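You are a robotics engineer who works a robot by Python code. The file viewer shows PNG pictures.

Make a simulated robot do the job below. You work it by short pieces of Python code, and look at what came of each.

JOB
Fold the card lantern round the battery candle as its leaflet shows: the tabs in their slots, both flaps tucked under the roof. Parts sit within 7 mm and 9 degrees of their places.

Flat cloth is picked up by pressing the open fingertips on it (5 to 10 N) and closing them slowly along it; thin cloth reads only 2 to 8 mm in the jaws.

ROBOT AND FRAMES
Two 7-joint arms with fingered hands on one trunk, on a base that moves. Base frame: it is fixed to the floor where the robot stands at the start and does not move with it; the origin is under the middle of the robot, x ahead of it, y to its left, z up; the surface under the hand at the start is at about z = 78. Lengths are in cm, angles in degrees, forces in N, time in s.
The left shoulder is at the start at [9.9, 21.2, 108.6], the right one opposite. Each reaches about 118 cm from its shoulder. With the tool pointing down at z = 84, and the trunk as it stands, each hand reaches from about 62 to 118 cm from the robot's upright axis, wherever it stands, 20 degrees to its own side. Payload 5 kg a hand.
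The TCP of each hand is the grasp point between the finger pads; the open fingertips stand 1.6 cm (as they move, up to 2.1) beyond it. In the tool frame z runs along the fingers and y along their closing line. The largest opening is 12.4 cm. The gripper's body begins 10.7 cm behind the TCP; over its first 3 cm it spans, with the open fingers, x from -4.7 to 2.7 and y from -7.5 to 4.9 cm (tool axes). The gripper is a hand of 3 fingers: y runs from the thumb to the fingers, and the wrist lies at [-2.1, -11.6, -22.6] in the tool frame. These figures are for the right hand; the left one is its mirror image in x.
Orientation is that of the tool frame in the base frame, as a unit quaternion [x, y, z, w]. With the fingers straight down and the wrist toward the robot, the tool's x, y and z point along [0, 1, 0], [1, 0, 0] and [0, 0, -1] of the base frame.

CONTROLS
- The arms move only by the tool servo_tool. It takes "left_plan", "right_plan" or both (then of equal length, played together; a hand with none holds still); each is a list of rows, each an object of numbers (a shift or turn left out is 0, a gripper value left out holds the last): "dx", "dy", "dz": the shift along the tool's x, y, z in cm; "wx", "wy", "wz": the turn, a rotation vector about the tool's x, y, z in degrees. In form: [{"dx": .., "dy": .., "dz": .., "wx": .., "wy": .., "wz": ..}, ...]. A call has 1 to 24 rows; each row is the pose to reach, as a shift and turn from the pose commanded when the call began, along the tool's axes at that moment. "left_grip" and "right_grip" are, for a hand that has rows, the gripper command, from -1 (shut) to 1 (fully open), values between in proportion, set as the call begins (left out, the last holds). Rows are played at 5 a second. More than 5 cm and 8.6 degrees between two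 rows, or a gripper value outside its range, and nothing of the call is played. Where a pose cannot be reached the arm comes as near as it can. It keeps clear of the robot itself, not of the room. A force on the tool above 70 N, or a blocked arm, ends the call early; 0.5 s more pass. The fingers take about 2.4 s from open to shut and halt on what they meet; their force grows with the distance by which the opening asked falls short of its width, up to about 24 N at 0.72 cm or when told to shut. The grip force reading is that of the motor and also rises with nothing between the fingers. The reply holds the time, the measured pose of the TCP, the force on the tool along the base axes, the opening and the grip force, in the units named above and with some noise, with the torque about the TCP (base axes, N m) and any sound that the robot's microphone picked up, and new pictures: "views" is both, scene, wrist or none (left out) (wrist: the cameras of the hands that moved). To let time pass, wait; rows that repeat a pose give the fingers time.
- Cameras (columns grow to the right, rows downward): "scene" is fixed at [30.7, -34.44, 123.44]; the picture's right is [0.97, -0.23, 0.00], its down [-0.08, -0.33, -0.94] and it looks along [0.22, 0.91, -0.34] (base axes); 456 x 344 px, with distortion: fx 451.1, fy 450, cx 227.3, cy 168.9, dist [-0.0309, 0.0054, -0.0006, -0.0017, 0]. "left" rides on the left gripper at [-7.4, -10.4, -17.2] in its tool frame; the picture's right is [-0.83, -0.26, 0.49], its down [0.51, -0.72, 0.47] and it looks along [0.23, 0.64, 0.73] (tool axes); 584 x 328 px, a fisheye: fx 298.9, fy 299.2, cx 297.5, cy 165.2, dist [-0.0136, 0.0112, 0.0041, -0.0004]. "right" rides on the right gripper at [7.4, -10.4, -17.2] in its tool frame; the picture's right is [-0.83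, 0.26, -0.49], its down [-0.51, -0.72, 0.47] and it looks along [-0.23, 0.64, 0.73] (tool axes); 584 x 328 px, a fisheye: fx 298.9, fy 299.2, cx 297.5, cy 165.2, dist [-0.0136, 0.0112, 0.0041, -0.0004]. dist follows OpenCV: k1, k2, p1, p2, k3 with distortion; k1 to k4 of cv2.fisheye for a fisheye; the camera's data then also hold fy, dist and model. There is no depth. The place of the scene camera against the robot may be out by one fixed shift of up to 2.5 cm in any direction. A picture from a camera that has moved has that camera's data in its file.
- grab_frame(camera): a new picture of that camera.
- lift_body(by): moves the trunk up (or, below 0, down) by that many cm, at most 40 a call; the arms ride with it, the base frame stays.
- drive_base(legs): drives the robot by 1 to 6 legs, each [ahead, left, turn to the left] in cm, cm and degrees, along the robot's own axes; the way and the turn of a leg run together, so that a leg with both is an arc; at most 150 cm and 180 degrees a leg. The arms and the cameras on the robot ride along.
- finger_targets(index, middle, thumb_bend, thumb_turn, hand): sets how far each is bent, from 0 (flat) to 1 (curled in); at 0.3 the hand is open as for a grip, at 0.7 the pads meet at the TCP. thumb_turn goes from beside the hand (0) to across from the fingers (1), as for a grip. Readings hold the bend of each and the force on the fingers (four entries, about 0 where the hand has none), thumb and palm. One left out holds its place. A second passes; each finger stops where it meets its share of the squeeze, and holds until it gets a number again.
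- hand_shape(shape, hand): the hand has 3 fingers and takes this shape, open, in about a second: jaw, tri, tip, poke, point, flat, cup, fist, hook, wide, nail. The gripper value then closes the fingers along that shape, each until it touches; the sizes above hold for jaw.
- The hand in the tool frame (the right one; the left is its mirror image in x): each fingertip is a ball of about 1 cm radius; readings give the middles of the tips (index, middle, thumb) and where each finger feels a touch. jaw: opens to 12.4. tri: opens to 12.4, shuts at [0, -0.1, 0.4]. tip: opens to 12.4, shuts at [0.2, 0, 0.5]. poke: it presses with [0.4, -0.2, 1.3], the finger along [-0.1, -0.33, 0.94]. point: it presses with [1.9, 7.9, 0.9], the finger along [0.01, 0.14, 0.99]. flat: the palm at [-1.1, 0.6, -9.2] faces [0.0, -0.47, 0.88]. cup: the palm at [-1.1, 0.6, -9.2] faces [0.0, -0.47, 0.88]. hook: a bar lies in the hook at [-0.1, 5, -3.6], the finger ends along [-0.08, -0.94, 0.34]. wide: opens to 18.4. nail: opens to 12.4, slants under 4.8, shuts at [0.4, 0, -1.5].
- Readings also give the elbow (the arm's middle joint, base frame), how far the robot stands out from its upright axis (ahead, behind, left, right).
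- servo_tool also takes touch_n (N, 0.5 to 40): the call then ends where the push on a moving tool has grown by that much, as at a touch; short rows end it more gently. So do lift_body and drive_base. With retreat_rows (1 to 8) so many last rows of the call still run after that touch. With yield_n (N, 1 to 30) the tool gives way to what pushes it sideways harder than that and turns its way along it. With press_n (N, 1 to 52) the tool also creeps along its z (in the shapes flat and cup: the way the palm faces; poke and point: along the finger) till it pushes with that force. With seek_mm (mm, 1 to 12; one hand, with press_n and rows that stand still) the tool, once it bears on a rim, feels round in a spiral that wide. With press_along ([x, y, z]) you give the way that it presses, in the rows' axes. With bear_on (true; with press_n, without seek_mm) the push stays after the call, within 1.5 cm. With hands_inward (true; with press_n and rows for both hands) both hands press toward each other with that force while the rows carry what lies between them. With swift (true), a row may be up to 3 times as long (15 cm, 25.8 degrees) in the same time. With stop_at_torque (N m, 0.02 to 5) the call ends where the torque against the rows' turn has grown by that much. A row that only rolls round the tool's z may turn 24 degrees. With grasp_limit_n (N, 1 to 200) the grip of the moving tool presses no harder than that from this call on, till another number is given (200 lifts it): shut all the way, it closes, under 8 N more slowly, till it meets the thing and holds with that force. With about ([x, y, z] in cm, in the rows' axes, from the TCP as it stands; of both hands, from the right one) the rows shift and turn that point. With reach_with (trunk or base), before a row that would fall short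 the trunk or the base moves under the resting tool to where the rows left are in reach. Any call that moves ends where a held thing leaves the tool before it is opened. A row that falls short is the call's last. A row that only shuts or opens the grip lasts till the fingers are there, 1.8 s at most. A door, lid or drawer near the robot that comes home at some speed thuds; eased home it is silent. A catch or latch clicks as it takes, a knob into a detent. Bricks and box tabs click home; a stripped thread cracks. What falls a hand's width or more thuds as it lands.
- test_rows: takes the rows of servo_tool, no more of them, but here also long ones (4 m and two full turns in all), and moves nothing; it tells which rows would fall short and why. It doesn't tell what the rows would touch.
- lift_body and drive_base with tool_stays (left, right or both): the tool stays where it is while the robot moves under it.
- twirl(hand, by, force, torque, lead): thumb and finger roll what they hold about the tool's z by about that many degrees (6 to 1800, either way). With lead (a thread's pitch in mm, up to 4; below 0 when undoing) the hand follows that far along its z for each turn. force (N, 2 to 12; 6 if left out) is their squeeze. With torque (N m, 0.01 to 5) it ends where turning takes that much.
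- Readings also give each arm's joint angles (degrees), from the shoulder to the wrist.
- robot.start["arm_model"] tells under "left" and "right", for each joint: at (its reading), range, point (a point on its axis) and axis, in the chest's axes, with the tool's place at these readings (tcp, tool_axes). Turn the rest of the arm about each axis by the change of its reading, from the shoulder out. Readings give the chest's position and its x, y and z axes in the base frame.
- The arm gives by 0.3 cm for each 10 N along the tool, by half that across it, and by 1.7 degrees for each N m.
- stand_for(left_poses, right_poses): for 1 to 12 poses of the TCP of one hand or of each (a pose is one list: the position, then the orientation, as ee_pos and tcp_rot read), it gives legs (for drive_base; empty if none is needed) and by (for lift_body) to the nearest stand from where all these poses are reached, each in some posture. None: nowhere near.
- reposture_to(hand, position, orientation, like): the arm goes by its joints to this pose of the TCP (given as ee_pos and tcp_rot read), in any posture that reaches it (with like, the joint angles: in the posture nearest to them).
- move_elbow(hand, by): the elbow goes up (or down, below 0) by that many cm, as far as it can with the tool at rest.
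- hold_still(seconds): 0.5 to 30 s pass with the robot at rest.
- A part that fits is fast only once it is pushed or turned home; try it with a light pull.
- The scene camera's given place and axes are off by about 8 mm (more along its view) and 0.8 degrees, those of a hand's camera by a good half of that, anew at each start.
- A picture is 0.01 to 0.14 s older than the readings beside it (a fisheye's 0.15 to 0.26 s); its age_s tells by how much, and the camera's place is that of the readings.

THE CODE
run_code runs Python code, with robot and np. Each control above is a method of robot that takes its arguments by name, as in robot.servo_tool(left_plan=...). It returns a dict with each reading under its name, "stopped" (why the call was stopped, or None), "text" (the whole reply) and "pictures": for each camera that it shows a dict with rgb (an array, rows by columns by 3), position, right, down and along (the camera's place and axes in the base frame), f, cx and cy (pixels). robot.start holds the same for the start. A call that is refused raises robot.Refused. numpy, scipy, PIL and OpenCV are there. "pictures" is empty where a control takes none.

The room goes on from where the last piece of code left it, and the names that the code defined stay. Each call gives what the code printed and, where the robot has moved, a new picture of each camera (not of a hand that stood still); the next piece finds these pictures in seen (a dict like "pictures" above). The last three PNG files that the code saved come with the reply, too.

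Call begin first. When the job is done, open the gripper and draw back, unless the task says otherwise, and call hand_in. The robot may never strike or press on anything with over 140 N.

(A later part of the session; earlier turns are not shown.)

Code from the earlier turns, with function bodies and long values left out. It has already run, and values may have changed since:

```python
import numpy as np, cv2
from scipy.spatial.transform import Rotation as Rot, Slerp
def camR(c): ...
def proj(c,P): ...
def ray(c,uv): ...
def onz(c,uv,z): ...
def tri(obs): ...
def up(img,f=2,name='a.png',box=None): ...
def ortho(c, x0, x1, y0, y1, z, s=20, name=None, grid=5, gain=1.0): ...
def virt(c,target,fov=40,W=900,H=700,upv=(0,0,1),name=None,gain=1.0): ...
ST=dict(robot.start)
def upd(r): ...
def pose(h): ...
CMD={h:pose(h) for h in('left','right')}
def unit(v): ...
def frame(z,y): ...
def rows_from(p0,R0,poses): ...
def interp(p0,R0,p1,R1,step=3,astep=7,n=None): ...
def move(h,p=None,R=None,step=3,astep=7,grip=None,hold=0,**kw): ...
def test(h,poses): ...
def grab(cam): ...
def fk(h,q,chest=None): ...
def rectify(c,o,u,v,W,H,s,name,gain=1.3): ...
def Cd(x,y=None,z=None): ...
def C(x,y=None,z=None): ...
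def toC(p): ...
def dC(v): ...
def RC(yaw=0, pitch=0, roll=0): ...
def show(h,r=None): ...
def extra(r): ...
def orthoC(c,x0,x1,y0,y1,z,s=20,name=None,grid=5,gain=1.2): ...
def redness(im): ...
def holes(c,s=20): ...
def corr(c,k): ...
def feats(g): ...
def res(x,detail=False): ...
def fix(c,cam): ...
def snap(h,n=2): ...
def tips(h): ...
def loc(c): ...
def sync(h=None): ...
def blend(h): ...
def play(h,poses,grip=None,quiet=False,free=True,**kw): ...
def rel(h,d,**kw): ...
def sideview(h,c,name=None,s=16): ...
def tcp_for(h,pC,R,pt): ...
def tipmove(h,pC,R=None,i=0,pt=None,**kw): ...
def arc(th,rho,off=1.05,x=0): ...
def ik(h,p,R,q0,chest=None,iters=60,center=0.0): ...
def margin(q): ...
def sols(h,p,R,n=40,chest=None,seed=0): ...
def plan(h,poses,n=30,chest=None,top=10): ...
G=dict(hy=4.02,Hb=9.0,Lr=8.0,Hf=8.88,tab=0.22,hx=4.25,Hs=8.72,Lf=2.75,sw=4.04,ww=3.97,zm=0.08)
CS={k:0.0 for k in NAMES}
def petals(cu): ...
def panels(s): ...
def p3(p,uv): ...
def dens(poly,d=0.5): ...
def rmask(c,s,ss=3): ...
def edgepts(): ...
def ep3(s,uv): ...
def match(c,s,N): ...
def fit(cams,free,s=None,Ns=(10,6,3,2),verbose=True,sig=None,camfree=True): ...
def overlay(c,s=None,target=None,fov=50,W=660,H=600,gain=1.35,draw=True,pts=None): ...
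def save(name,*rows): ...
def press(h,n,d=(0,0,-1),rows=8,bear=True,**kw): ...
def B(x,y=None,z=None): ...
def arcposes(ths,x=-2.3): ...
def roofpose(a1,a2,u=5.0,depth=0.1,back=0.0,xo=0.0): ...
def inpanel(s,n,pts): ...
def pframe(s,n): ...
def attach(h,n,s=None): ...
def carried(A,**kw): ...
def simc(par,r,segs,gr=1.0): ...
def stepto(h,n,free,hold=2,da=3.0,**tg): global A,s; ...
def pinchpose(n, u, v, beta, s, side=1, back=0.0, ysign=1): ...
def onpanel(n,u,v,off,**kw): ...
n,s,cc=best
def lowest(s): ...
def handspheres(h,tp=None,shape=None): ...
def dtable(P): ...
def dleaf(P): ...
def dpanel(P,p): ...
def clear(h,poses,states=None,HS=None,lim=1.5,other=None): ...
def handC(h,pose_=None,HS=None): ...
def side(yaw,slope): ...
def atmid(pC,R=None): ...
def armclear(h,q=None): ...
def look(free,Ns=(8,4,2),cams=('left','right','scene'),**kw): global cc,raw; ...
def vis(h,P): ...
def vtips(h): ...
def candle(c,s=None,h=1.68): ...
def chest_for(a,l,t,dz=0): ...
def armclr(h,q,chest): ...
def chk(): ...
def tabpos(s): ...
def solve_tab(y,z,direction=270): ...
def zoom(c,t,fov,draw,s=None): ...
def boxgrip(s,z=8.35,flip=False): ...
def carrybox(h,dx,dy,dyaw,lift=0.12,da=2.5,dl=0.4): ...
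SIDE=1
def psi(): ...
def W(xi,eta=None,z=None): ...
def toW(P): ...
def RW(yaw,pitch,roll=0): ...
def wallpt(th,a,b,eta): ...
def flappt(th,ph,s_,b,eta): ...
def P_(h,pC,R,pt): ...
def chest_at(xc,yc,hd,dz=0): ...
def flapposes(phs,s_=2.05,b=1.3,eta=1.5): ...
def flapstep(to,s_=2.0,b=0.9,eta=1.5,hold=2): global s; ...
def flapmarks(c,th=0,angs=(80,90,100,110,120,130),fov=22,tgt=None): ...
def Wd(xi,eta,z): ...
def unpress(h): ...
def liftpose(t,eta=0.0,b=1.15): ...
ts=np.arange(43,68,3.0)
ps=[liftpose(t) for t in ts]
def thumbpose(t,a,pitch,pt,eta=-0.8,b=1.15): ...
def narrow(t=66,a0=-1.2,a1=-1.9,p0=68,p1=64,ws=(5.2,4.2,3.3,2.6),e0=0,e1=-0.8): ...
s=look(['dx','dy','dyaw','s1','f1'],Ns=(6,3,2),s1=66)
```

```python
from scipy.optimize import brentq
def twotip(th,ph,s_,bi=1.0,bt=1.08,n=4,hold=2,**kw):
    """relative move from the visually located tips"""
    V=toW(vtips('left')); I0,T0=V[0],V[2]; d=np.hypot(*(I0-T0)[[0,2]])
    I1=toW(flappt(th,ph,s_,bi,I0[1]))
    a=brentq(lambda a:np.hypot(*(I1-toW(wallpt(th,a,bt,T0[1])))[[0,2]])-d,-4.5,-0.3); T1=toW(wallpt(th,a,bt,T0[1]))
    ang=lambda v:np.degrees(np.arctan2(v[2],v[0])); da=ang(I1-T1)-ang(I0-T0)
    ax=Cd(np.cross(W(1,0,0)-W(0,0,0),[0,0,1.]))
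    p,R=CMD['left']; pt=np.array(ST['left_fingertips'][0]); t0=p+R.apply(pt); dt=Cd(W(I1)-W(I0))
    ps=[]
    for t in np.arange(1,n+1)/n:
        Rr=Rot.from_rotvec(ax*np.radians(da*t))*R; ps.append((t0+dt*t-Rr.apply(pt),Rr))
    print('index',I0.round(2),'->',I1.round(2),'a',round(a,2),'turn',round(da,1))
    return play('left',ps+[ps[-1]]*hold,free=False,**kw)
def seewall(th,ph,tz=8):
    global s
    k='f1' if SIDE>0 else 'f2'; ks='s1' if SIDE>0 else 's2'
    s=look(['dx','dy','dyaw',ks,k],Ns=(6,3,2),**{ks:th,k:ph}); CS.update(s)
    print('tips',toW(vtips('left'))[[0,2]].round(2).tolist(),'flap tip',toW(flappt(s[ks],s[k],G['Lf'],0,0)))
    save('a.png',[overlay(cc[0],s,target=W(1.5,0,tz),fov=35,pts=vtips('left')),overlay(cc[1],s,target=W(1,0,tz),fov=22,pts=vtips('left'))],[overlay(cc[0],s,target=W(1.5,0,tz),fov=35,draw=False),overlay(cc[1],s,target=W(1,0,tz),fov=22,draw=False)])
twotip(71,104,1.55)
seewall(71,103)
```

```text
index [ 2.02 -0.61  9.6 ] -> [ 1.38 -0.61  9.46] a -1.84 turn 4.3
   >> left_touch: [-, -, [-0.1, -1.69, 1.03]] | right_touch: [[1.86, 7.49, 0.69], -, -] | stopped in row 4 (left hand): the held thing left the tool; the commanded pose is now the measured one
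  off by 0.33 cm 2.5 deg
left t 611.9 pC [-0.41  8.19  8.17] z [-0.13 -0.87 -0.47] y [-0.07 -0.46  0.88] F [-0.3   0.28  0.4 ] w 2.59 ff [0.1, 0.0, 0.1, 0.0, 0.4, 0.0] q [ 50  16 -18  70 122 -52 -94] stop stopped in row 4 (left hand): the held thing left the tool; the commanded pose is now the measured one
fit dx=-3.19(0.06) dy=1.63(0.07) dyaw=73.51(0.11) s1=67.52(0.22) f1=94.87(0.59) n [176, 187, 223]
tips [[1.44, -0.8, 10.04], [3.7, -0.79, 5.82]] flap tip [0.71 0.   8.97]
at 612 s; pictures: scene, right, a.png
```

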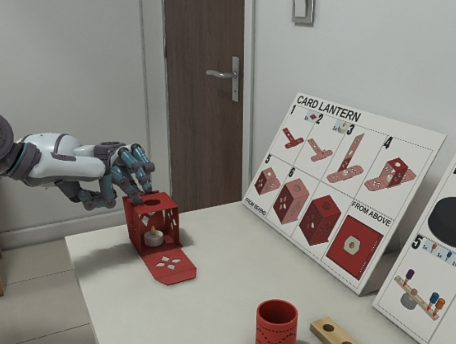

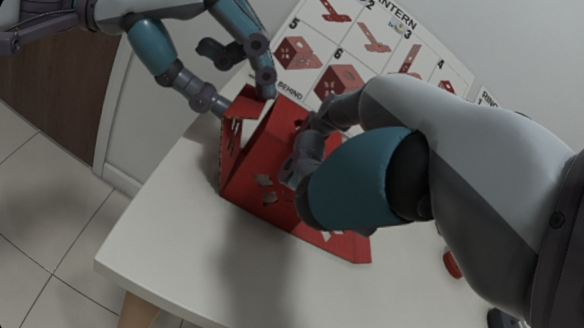

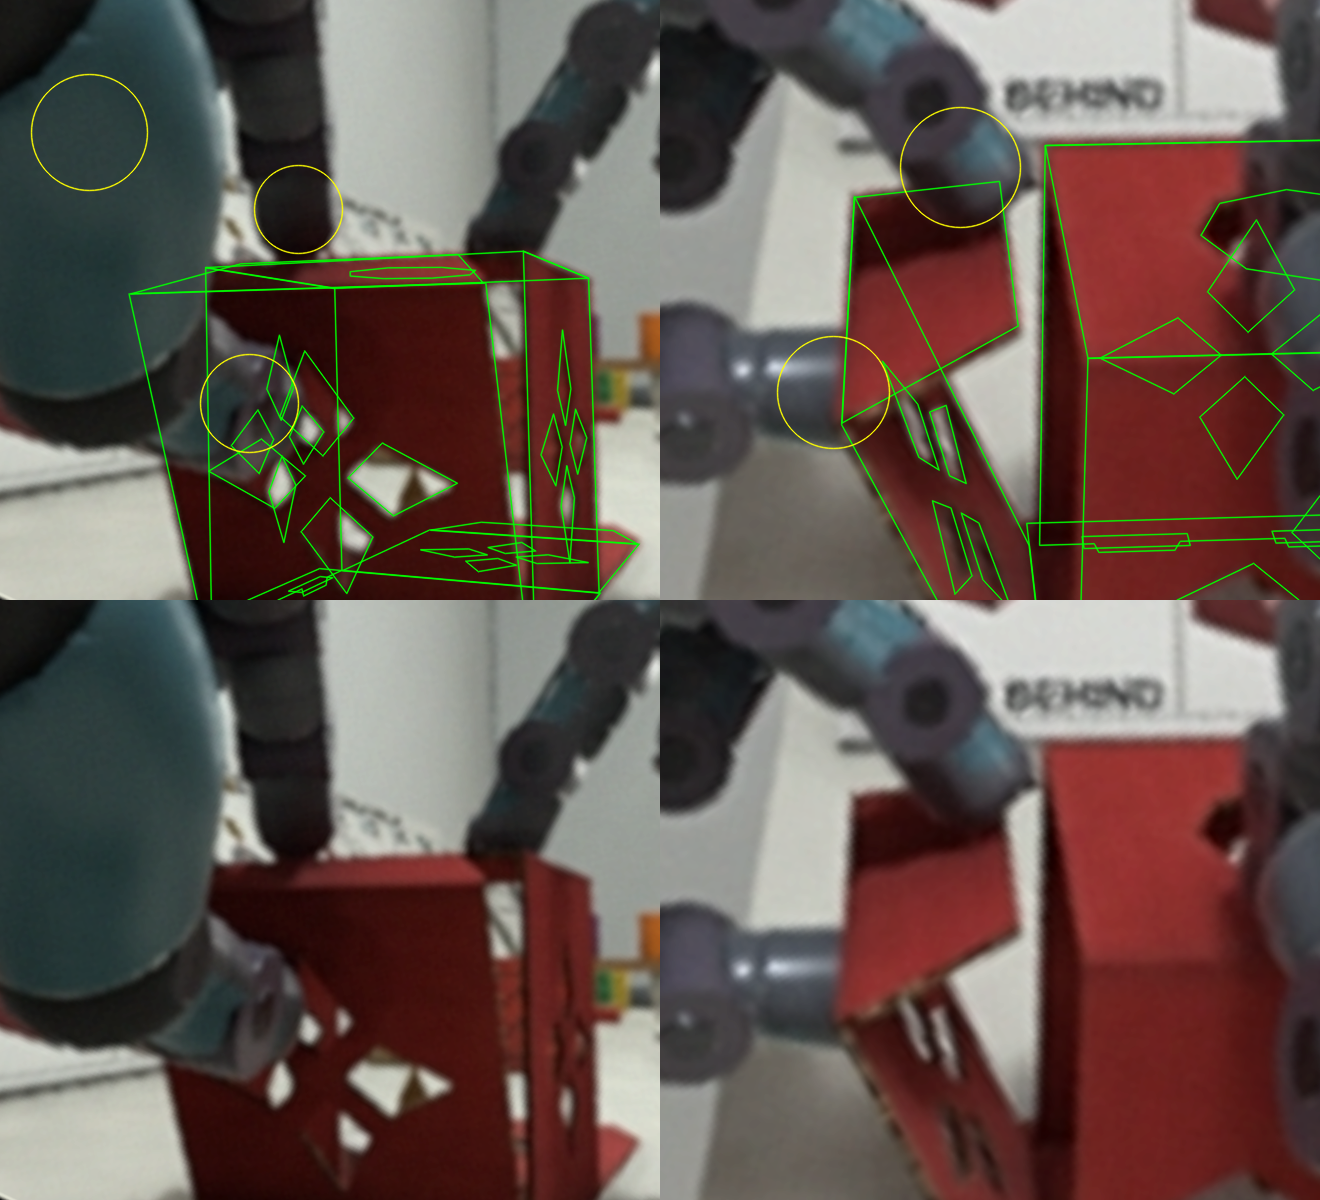

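```python
print(ST['left_fingertips'])
narrow(t=66.5,a0=-1.6,a1=-1.6,p0=66,p1=66,ws=(1.9,),e0=-0.8,e1=-0.8)
upd(robot.hold_still(seconds=1.5)); print(ST['left_gripper_width'],ST['left_fingertips'],ST['left_finger forces'])
seewall(67,96)
```

```text
[[-0.19, 2.38, 0.43], [1.27, -0.46, -5.73], [0.11, -2.4, 0.43]]
1.84 [[-0.33, 1.84, 0.46], [1.32, -0.42, -6.4], [-0.04, -1.72, 0.27]] [0.1, 0.1, 0.0, 0.0, 0.2, 0.0] [[2.3753047699248775, -0.5952569397467377, 9.597402412050243], [4.011006220980432, -0.6656040656265094, 6.417255867487356]]
1.51 [[-0.32, 1.65, 0.53], [1.34, -0.34, -6.18], [-0.04, -1.72, 0.27]] [0.2, 0.0, 0.0, 0.0, 0.3, 0.0]
fit dx=-3.16(0.06) dy=1.66(0.07) dyaw=73.51(0.11) s1=68.36(0.23) f1=100.20(1.52) n [170, 179, 234]
tips [[2.43, -0.48, 9.44], [4.06, -0.55, 6.46]] flap tip [0.52 0.   8.73]
at 615 s; pictures: scene, right, left, a.png
```

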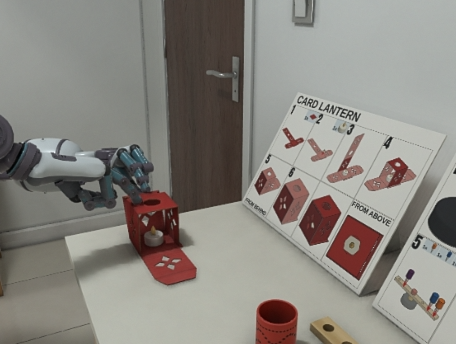

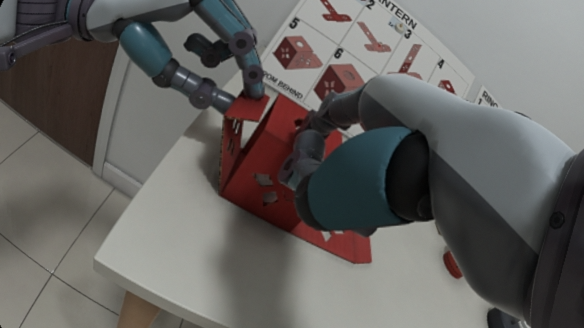

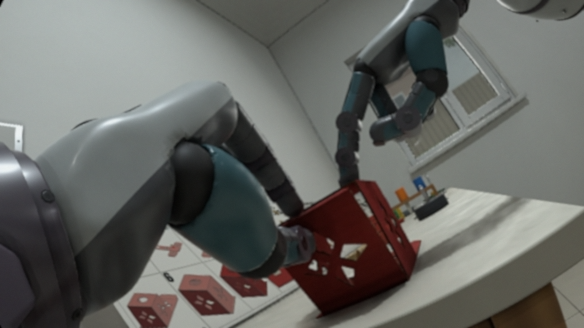

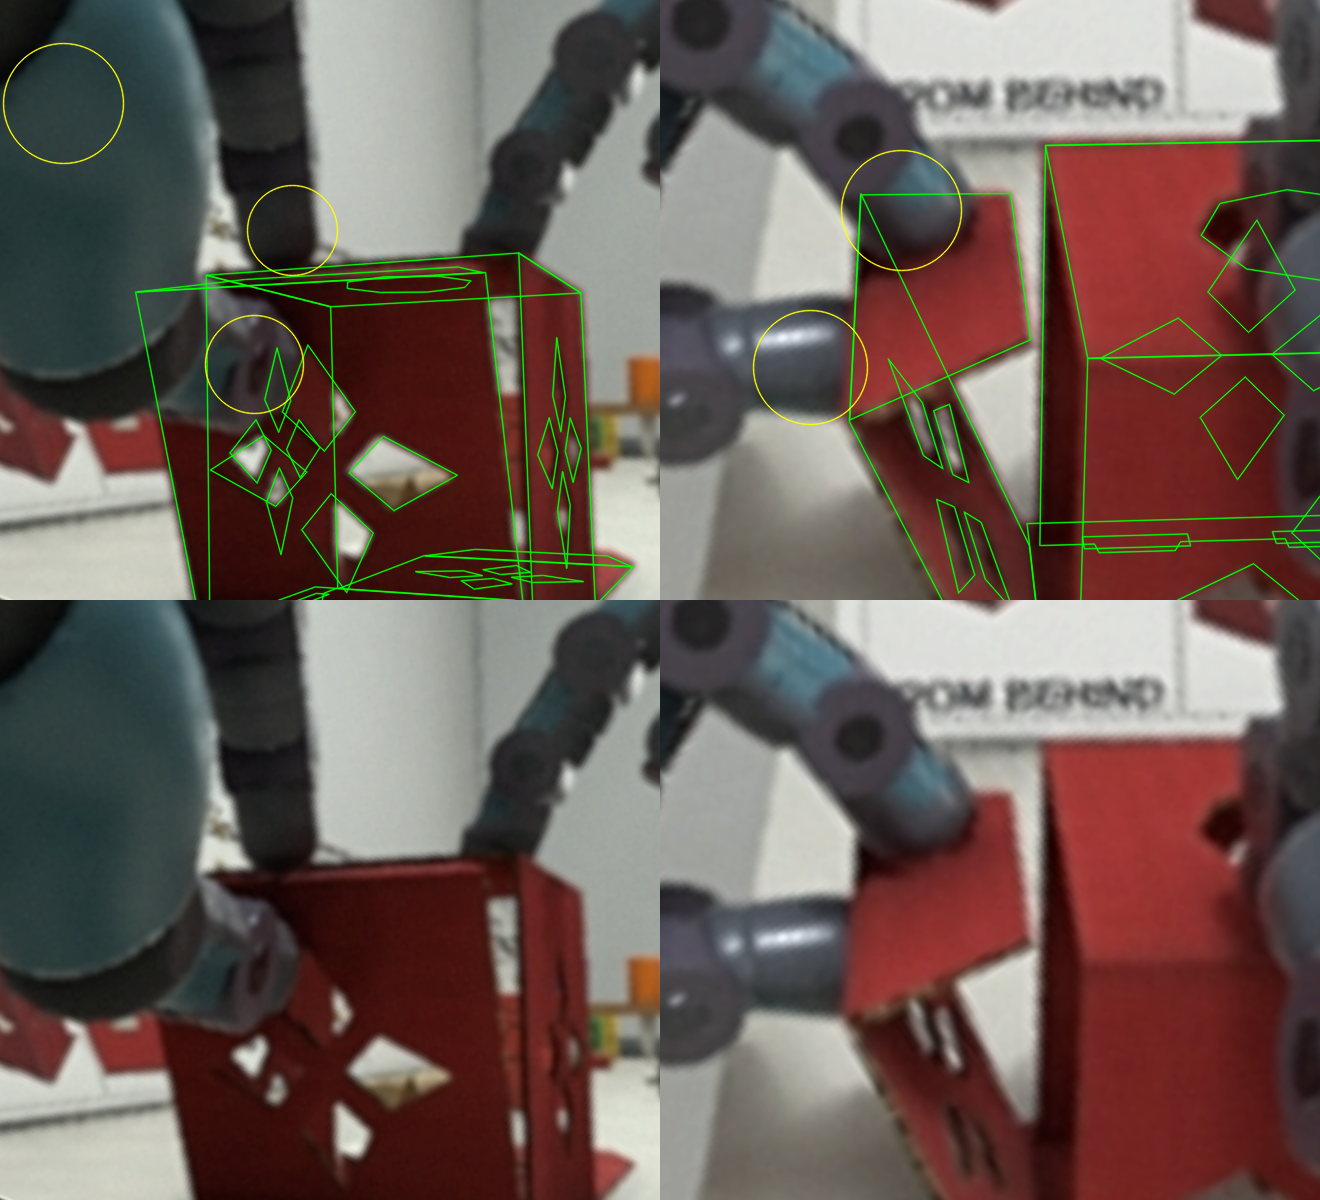

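```python
def swing(da,dz=0.0,n=4,hold=2,**kw):
    ax=Cd(np.cross(W(1,0,0)-W(0,0,0),[0,0,1.])); o=C(W(0,0,G['zm'])); p,R=CMD['left']; ps=[]
    for t in np.arange(1,n+1)/n:
        Q=Rot.from_rotvec(ax*np.radians(da*t)); ps.append((o+Q.apply(p-o)+np.array([0,0,dz*t]),Q*R))
    return play('left',ps+[ps[-1]]*hold,free=False,**kw)
swing(3.5,-0.1)
seewall(71.8,103)
```

```text
>> left_touch: [[-0.26, 1.09, 1.03], -, [-0.09, -0.95, 1.01]] | right_touch: [[1.98, 7.63, 0.69], -, -]
left t 616.7 pC [-0.4   8.3   8.07] z [-0.13 -0.88 -0.46] y [-0.07 -0.45  0.89] F [-1.32  0.51  0.  ] w 1.51 ff [0.5, 0.1, 0.0, 0.1, 0.8, 0.1] q [ 50  15 -18  70 122 -53 -95] stop None
fit dx=-3.18(0.06) dy=1.65(0.07) dyaw=73.51(0.11) s1=71.11(0.24) f1=102.06(1.68) n [175, 162, 234]
tips [[1.78, -0.77, 9.59], [3.34, -0.8, 6.49]] flap tip [ 0.09 -0.    8.66]
at 617 s; pictures: scene, left, a.png
```

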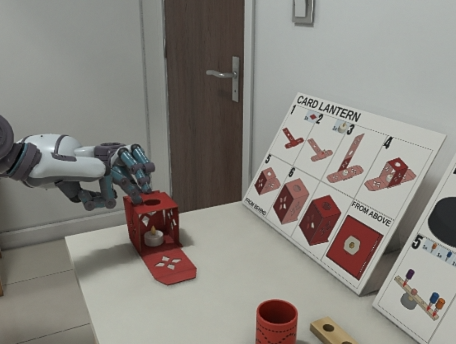

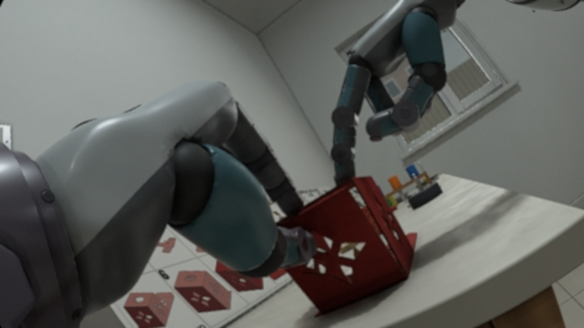

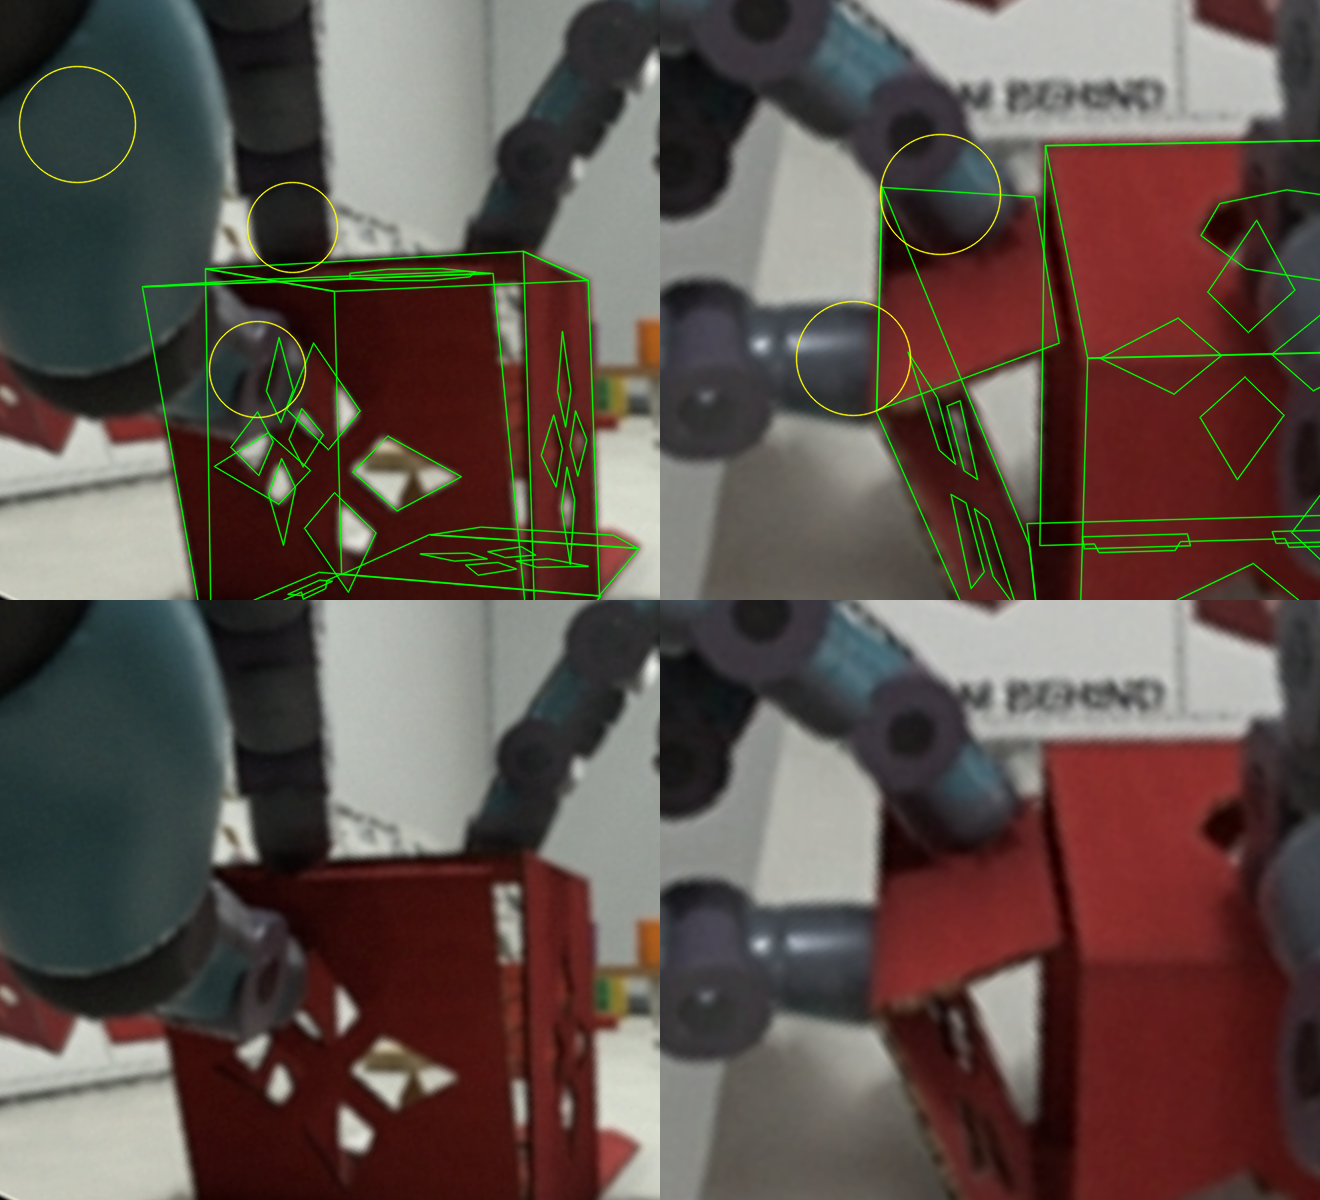

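```python
swing(3.7,0.0,touch_n=5)
seewall(74.8,102)
```

```text
>> left_touch: [[-0.3, 1.05, 1.01], -, [-0.07, -0.92, 1.07]] | right_touch: [[1.9, 7.53, 0.71], -, -]
left t 618.1 pC [-0.44  7.79  8.38] z [-0.12 -0.85 -0.52] y [-0.09 -0.51  0.86] F [-0.26  1.18  0.1 ] w 1.48 ff [0.5, 0.0, 0.0, 0.1, 0.4, 0.0] q [ 51  17 -20  72 118 -50 -91] stop None
fit dx=-3.16(0.06) dy=1.62(0.07) dyaw=73.47(0.12) s1=75.23(0.25) f1=103.67(3.65) n [188, 157, 233]
tips [[1.21, -0.55, 9.72], [3.05, -0.65, 6.77]] flap tip [-0.53 -0.    8.56]
at 618 s; pictures: scene, right, left, a.png
```

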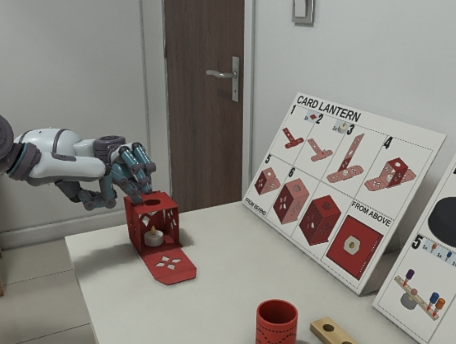

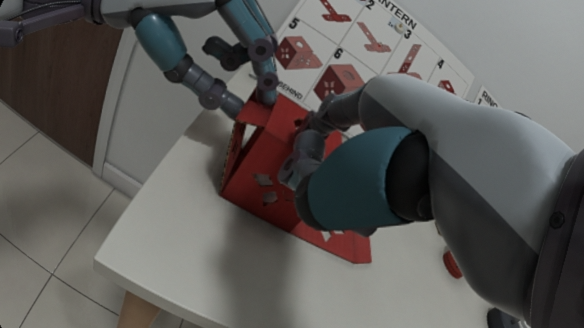

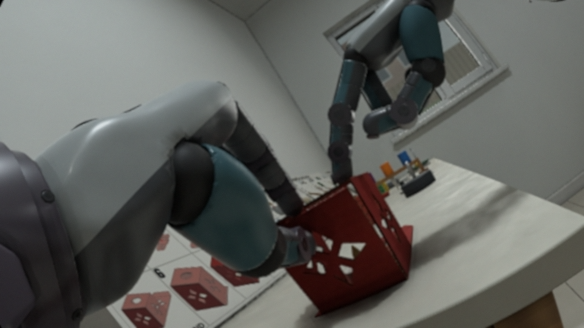

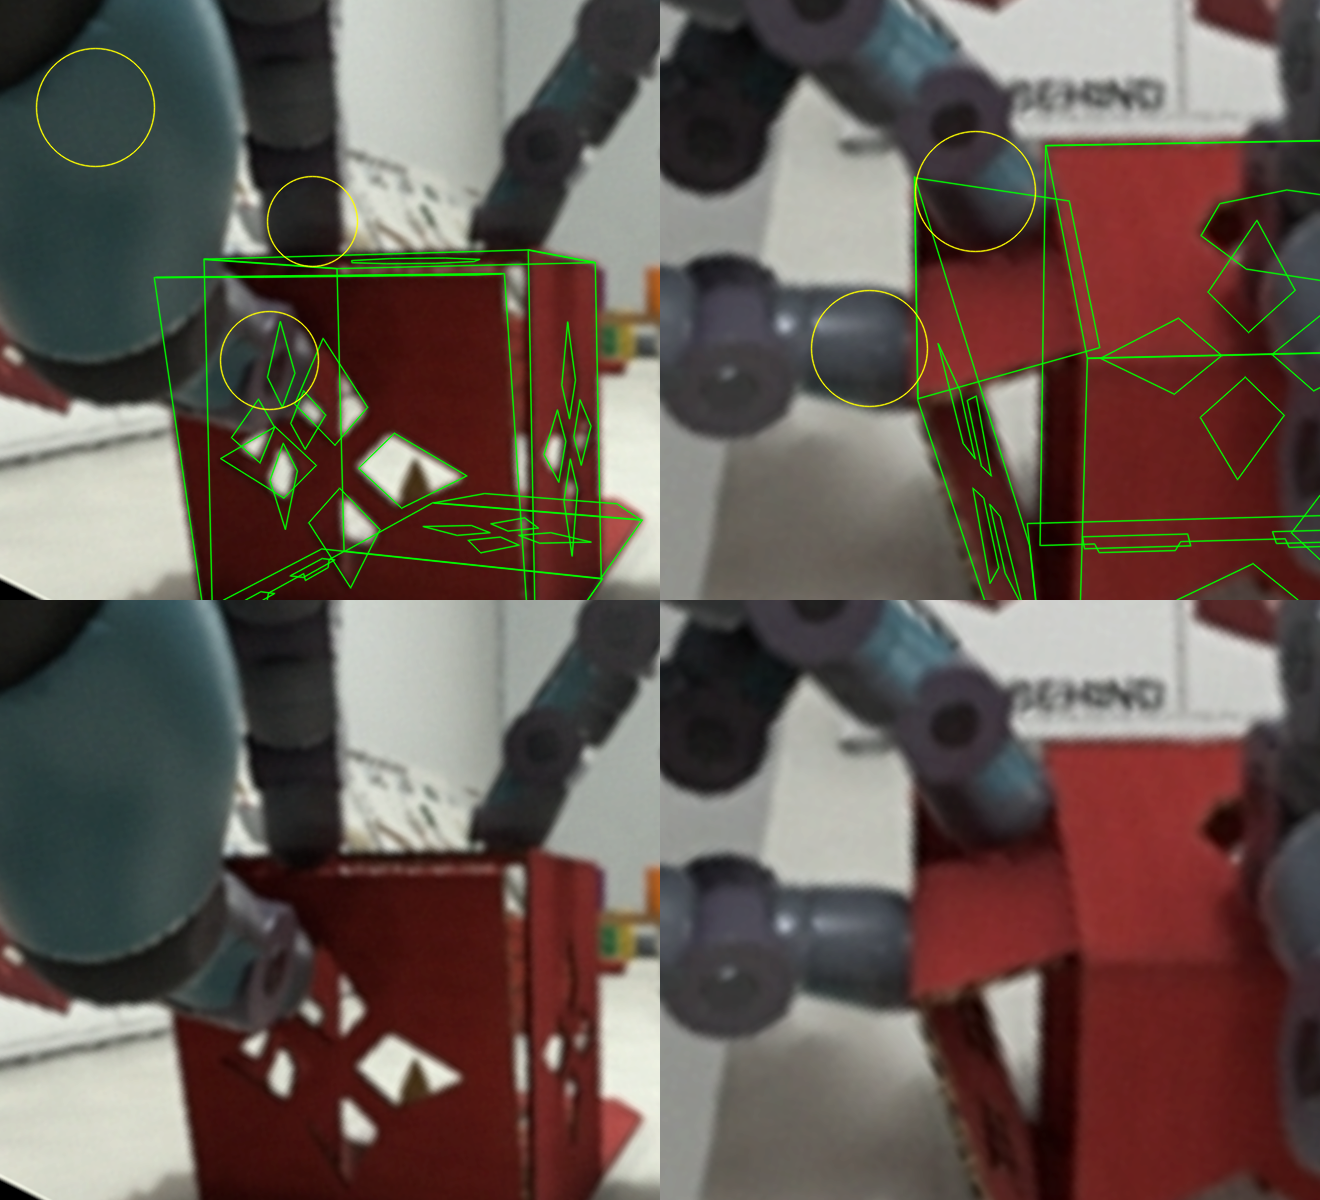

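```python
def thumbarc(th,dp=0.0,a=None,bt=1.15,n=5,hold=2,th0=None,**kw):
    """thumb ball carried round the wall hinge from its present place, hand pitched by dp (positive = index goes back)"""
    ax=Cd(np.cross(W(1,0,0)-W(0,0,0),[0,0,1.])); o=C(W(0,0,G['zm'])); p,R=CMD['left']; pt=np.array(ST['left_fingertips'][2]); t0=p+R.apply(pt); ps=[]
    da=th-(CS['s1' if SIDE>0 else 's2'] if th0 is None else th0)
    for t in np.arange(1,n+1)/n:
        Q=Rot.from_rotvec(ax*np.radians(da*t)); Rr=Rot.from_rotvec(-ax*np.radians(dp*t))*R
        ps.append((o+Q.apply(t0-o)+np.array([0,0,(a or 0)*t])-Rr.apply(pt),Rr))
    return play('left',ps+[ps[-1]]*hold,free=False,**kw)
thumbarc(79,16,n=6)
print(ST['left_fingertips'],[k for k in ST if 'bend' in k])
r=upd(robot.finger_targets(index=0.3,hand='left')); extra(r)
upd(robot.hold_still(seconds=1.5)); print(ST['left_fingertips'],ST['left_finger forces'])
seewall(79,96)
```

```text
>> right_touch: [[1.85, 7.53, 0.63], -, -] | stopped in row 5 (left hand): the held thing left the tool; the commanded pose is now the measured one
  off by 0.40 cm 7.1 deg
left t 619.5 pC [-0.41  7.98  8.32] z [-0.14 -0.92 -0.38] y [-0.06 -0.37  0.93] F [-0.12 -0.62 -0.4 ] w 2.05 ff [0.0, 0.0, 0.1, 0.0, 0.3, 0.0] q [ 50  12 -14  68 124 -56 -99] stop stopped in row 5 (left hand): the held thing left the tool; the commanded pose is now the measured one
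[[-0.27, 1.89, 0.47], [1.3, -0.36, -5.76], [0.0, -2.1, 0.4]] ['left_bend', 'right_bend']
   >> right_touch: [[1.88, 7.5, 0.74], -, -]
[[-0.78, 5.32, 0.92], [1.3, -0.36, -5.76], [0.0, -2.1, 0.4]] [0.1, 0.0, 0.1, 0.0, 0.4, 0.0]
fit dx=-3.18(0.06) dy=1.66(0.07) dyaw=73.51(0.11) s1=74.30(0.22) f1=97.74(1.54) n [177, 173, 229]
tips [[-0.33, -0.41, 12.91], [3.07, -0.74, 6.25]] flap tip [-0.36 -0.    8.86]
at 622 s; pictures: scene, left, a.png
```

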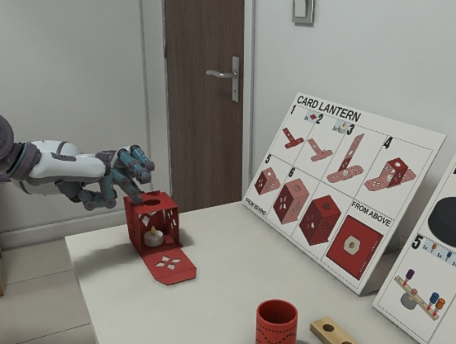

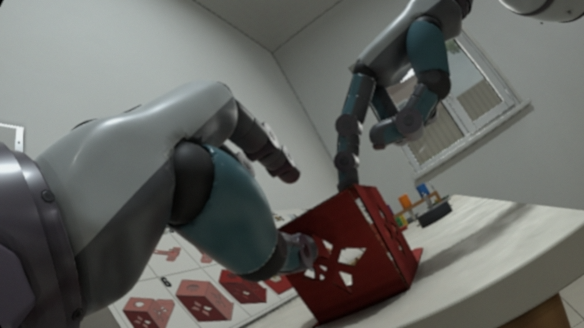

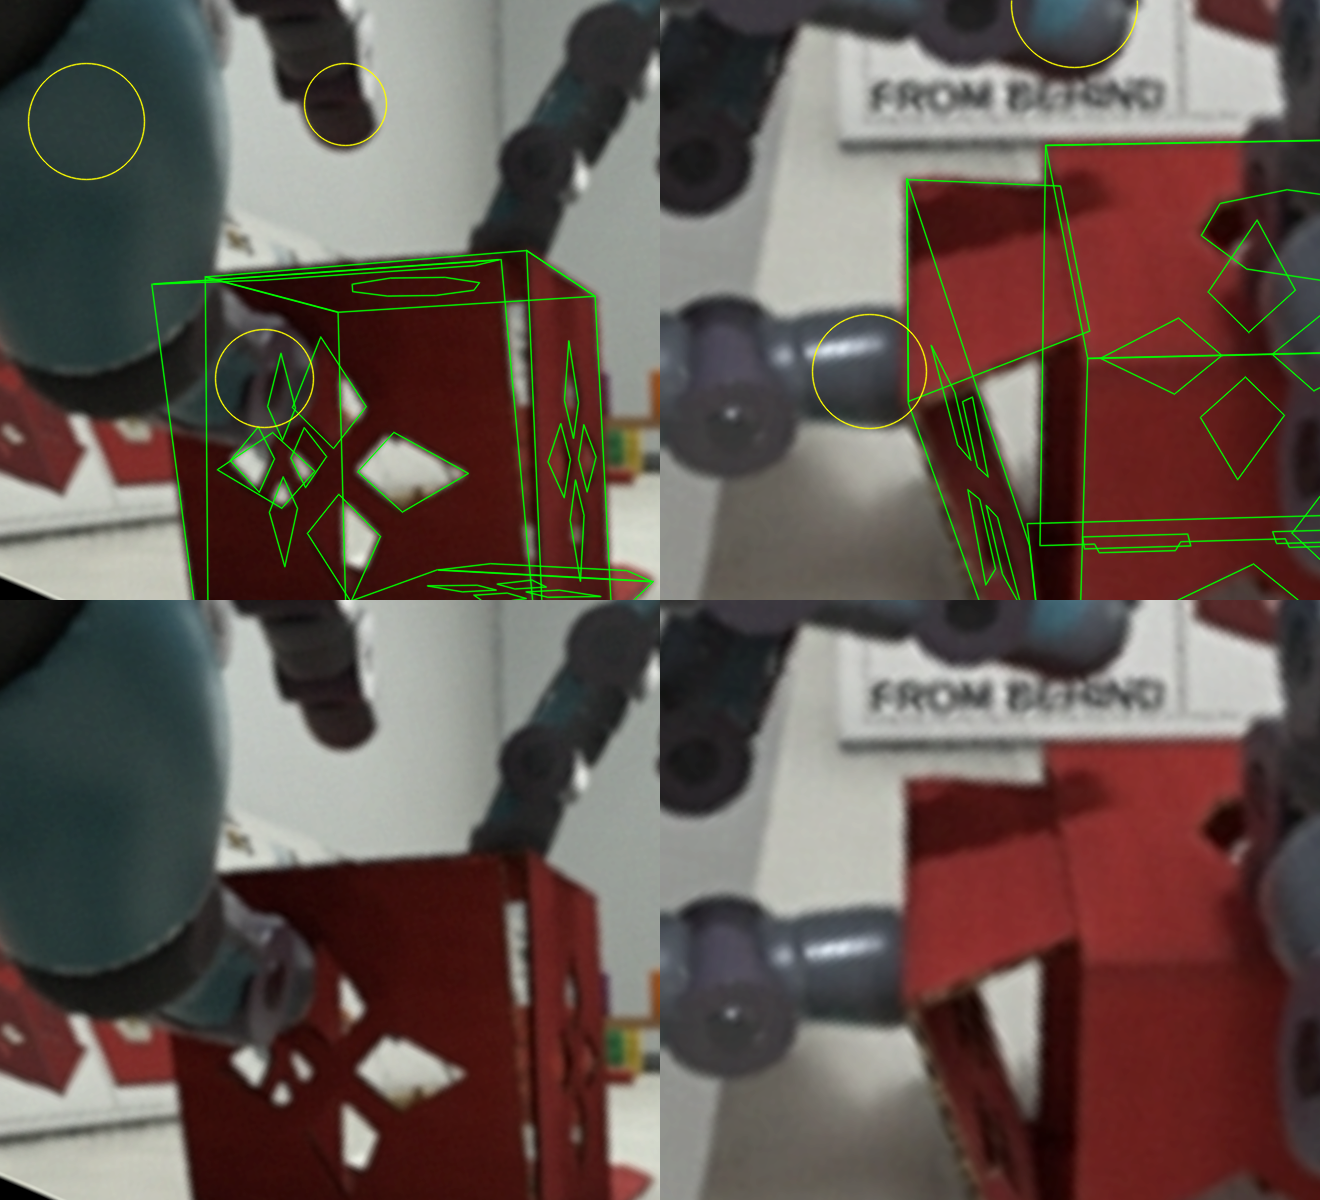

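```python
thumbarc(82,4,a=0.4,n=6,touch_n=4)
seewall(82,97)
```

```text
>> right_touch: [[1.97, 7.54, 0.69], -, -]
left t 624.4 pC [-0.7   7.35  9.23] z [-0.15 -0.94 -0.32] y [-0.04 -0.32  0.95] F [-0.6   0.56  0.2 ] w 7.39 ff [0.1, 0.0, 0.0, 0.0, 0.1, 0.0] q [  50   10  -12   66  127  -58 -101] stop None
fit dx=-3.21(0.06) dy=1.65(0.07) dyaw=73.57(0.12) s1=81.92(0.24) f1=92.37(5.58) n [196, 152, 236]
tips [[-0.76, -0.29, 15.46], [2.31, -0.69, 7.17]] flap tip [-1.51 -0.    8.99]
at 624 s; pictures: scene, left, a.png
```

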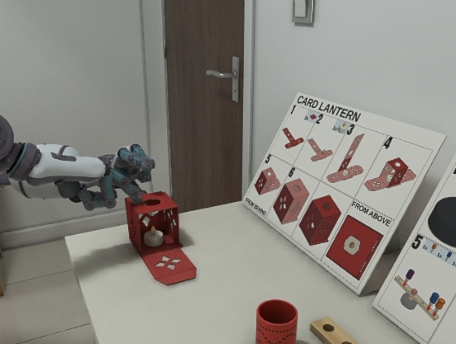

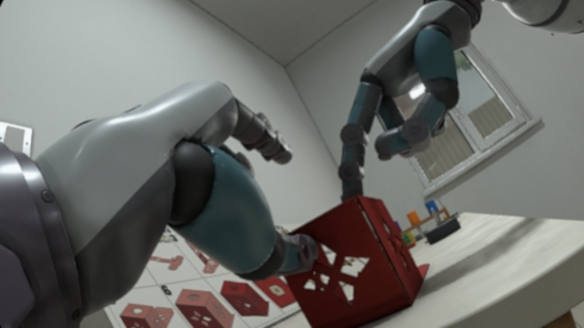

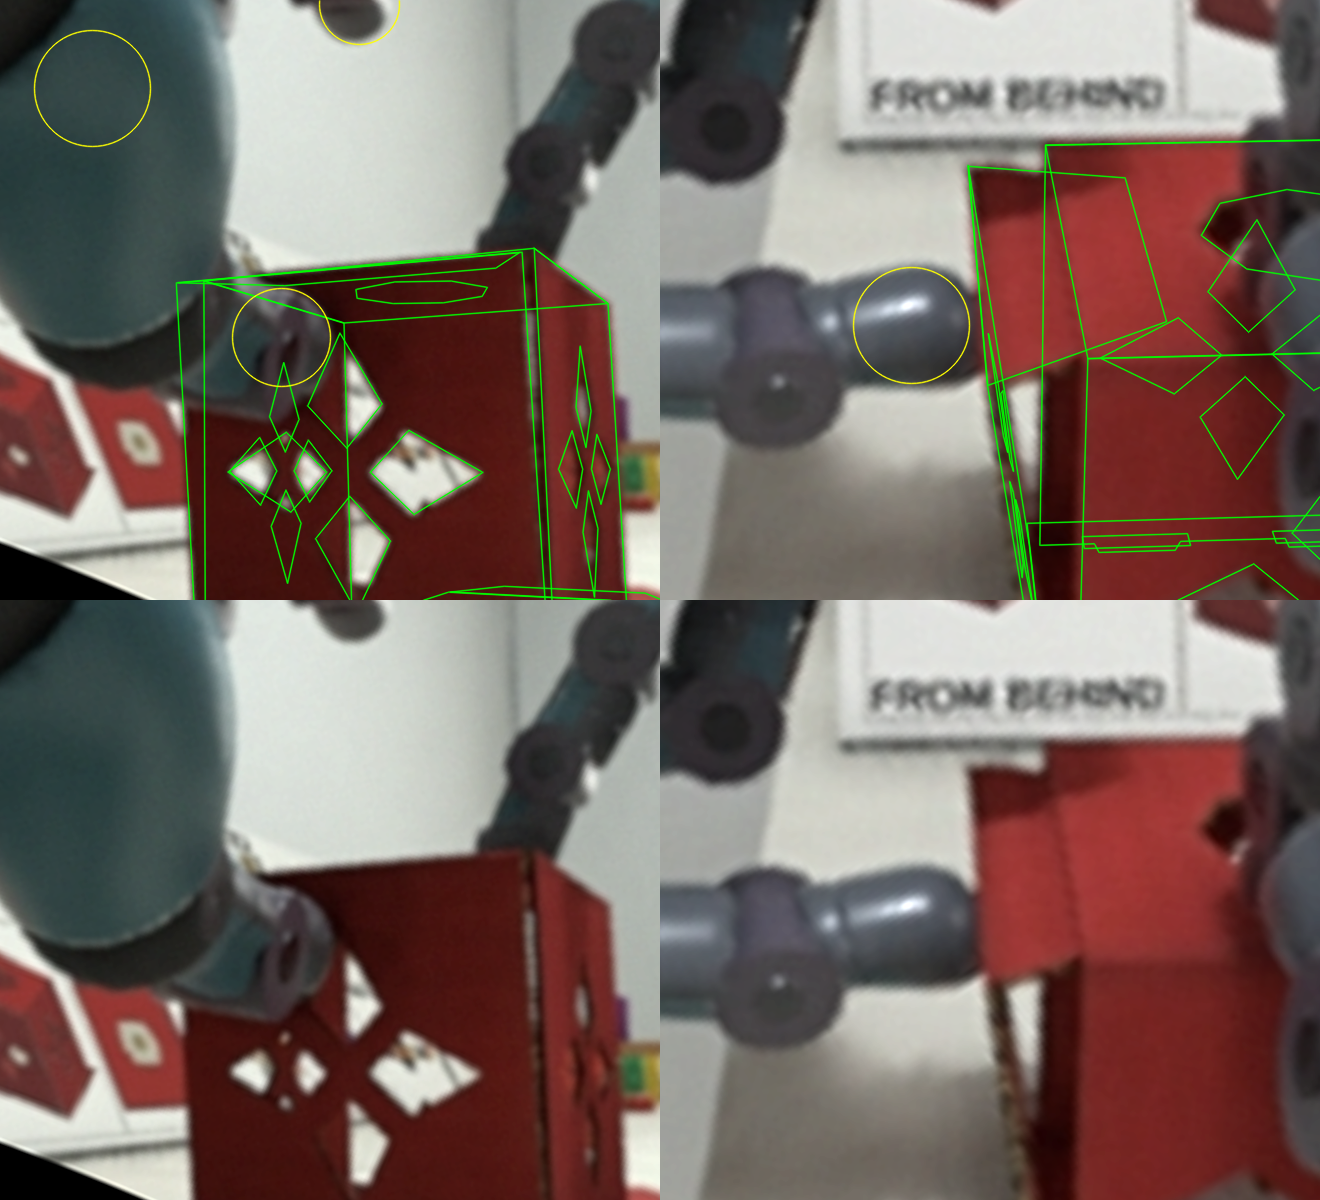

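```python
r=thumbarc(90.3,3,a=0.2,n=10,touch_n=4,hold=4); print(r['text'][-600:])
CS['f1']=95
seewall(90,95)
```

```text
>> left_touch: [-, -, [-0.35, -2.63, 1.73]] | right_touch: [[1.93, 7.59, 0.82], -, -]
left t 627.3 pC [-0.91  6.43  9.57] z [-0.15 -0.95 -0.27] y [-0.03 -0.27  0.96] F [ 1.35  2.22 -0.6 ] w 7.5 ff [0.0, 0.0, 0.0, 0.1, 2.3, 0.0] q [  50    8  -11   63  128  -60 -104] stop None
.0, 0.86]
right_finger forces: [5.0, 0.0, 0.1, 0.0, 0.0, 0.0]
right_fingertips: [[2.0, 7.77, -0.06], [-1.44, -0.91, -6.96], [2.3, 3.67, -3.2]]
right_touch: [[1.93, 7.59, 0.82], -, -]
right_joint angles: [53.2, 34.9, -41.8, 110.7, 19.2, -61.1, 34.5]
right_elbow: [-23.46, 12.23, 93.82]
left joints allow a turn about the tool's z of: [100.0, -90.0]
trunk travel left (down, up): [-47.0, 9.4]
robot x, y, heading: [-47.23, 61.56, -6.1]
stands out: [86.0, 26.0, 35.9, 55.9]
chest position: [-42.8, 61.19, 128.74]
chest axes: [[0.9115, -0.0965, -0.3998], [0.1053, 0.9944, 0.0], [0.3976, -0.0421, 0.9166]]
fit dx=-3.45(0.06) dy=1.22(0.07) dyaw=68.41(0.12) s1=86.18(0.24) f1=97.22(10.32) n [155, 157, 267]
tips [[-0.93, -0.06, 15.97], [1.7, -0.36, 7.36]] flap tip [-2.16  0.    8.62]
at 627 s; pictures: scene, right, left, a.png
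```

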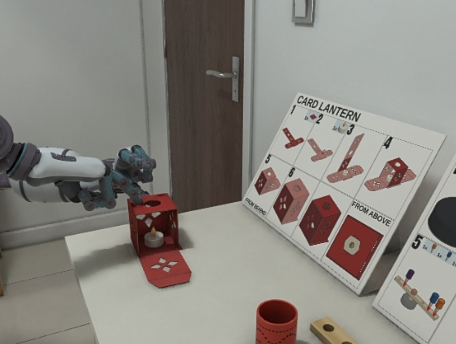

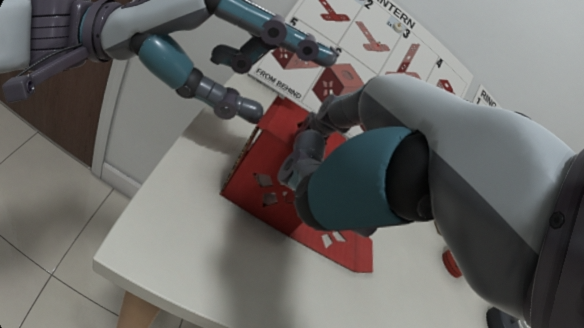

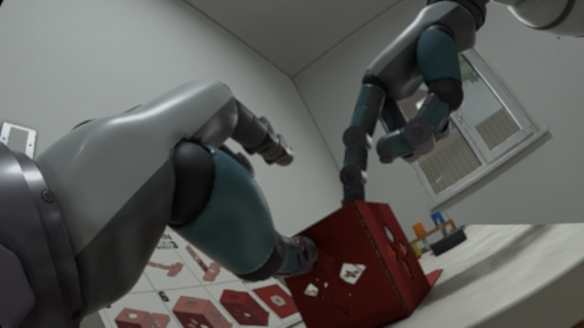

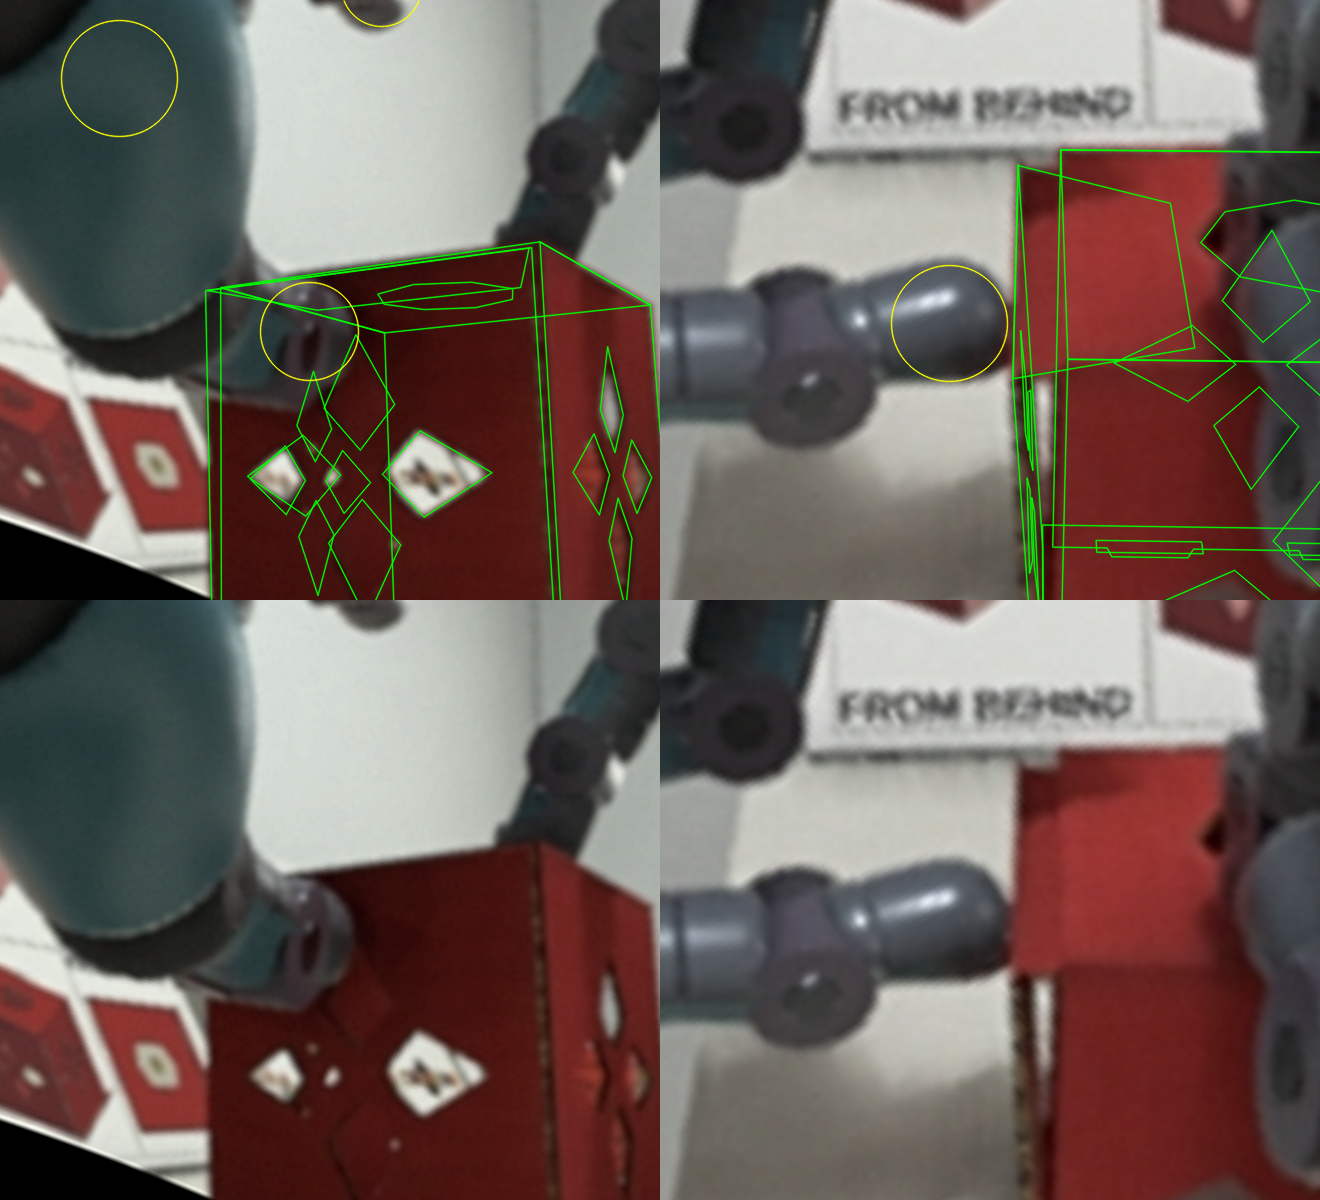

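```python
CS['f1']=95
print(toW(vtips('right'))[0],toW(vtips('left'))[2])
er=toW(vtips('right'))[0][1]; off=toW(tips('left'))[2]-toW(vtips('left'))[2]; print(off)
pt=np.array(ST['left_fingertips'][2]); p,R=CMD['left']; T0=toW(toC(p+R.apply(pt))); print(T0)
pa=P_('left',W(T0+[0.3,0,0.1]),R,pt); pb=P_('left',W(T0[0]+0.3,er-0.2,T0[2]+0.25),RW(-175,82),pt)
ps=interp(p,R,*pa,0.15,3)+interp(*pa,*pb,0.35,2)
clear('left',ps,other=handC('right')); print(test('left',[pb])['text'][:60])
play('left',ps+[ps[-1]]*2,free=False)
press('right',10)
seewall(84,95); print(toW(vtips('right'))[0])
```

```text
[-3.21  2.8   9.91] [ 1.7  -0.36  7.36]
[-0.05 -0.09  0.  ]
[ 1.64 -0.5   7.34]
far/thumb2 0.1@0; farflap/thumb2 0.7@12; back/thumb2 1.3@12; roof/thumb2 1.4@0
every row is in reach
left fingertips at the last pose, as now bent (base frame): [[32.5, 51.7, 94.5], [33.0, 59.1, 88.3], [33.1, 53.2, 85.6]]
every row is in reach
left fingertips at the last pose, as n
   >> left_touch: [-, -, [-0.46, -2.44, 1.59]] | right_touch: [[1.92, 7.5, 0.6], -, -]
left t 630.5 pC [-3.88  8.04  9.83] z [-0.28 -0.95 -0.14] y [-0.04 -0.14  0.99] F [ 1.39  1.06 -0.5 ] w 7.39 ff [0.0, 0.0, 0.0, 0.0, 1.9, 0.1] q [  51    7  -11   58  134  -72 -107] stop None
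   >> left_touch: [-, -, [-0.34, -2.39, 1.77]] | right_touch: [[1.83, 7.58, 0.68], -, -]
right t 632.4 pC [-13.19   3.67   7.64] z [ 0.28 -0.08 -0.96] y [ 0.91 -0.3   0.29] F [-1.79 -0.95  9.9 ] w 0.04 ff [9.9, 0.0, 0.0, 0.0, 0.1, 0.0] q [ 53  35 -42 111  19 -60  35] stop None
fit dx=-3.40(0.06) dy=1.31(0.07) dyaw=69.21(0.12) s1=86.30(0.25) f1=82.03(12.10) n [115, 149, 268]
tips [[0.52, 3.65, 16.46], [2.08, 2.78, 7.71]] flap tip [-2.13  0.    9.34]
[-3.26  2.69  9.77]
at 632 s; pictures: scene, right, left, a.png
```

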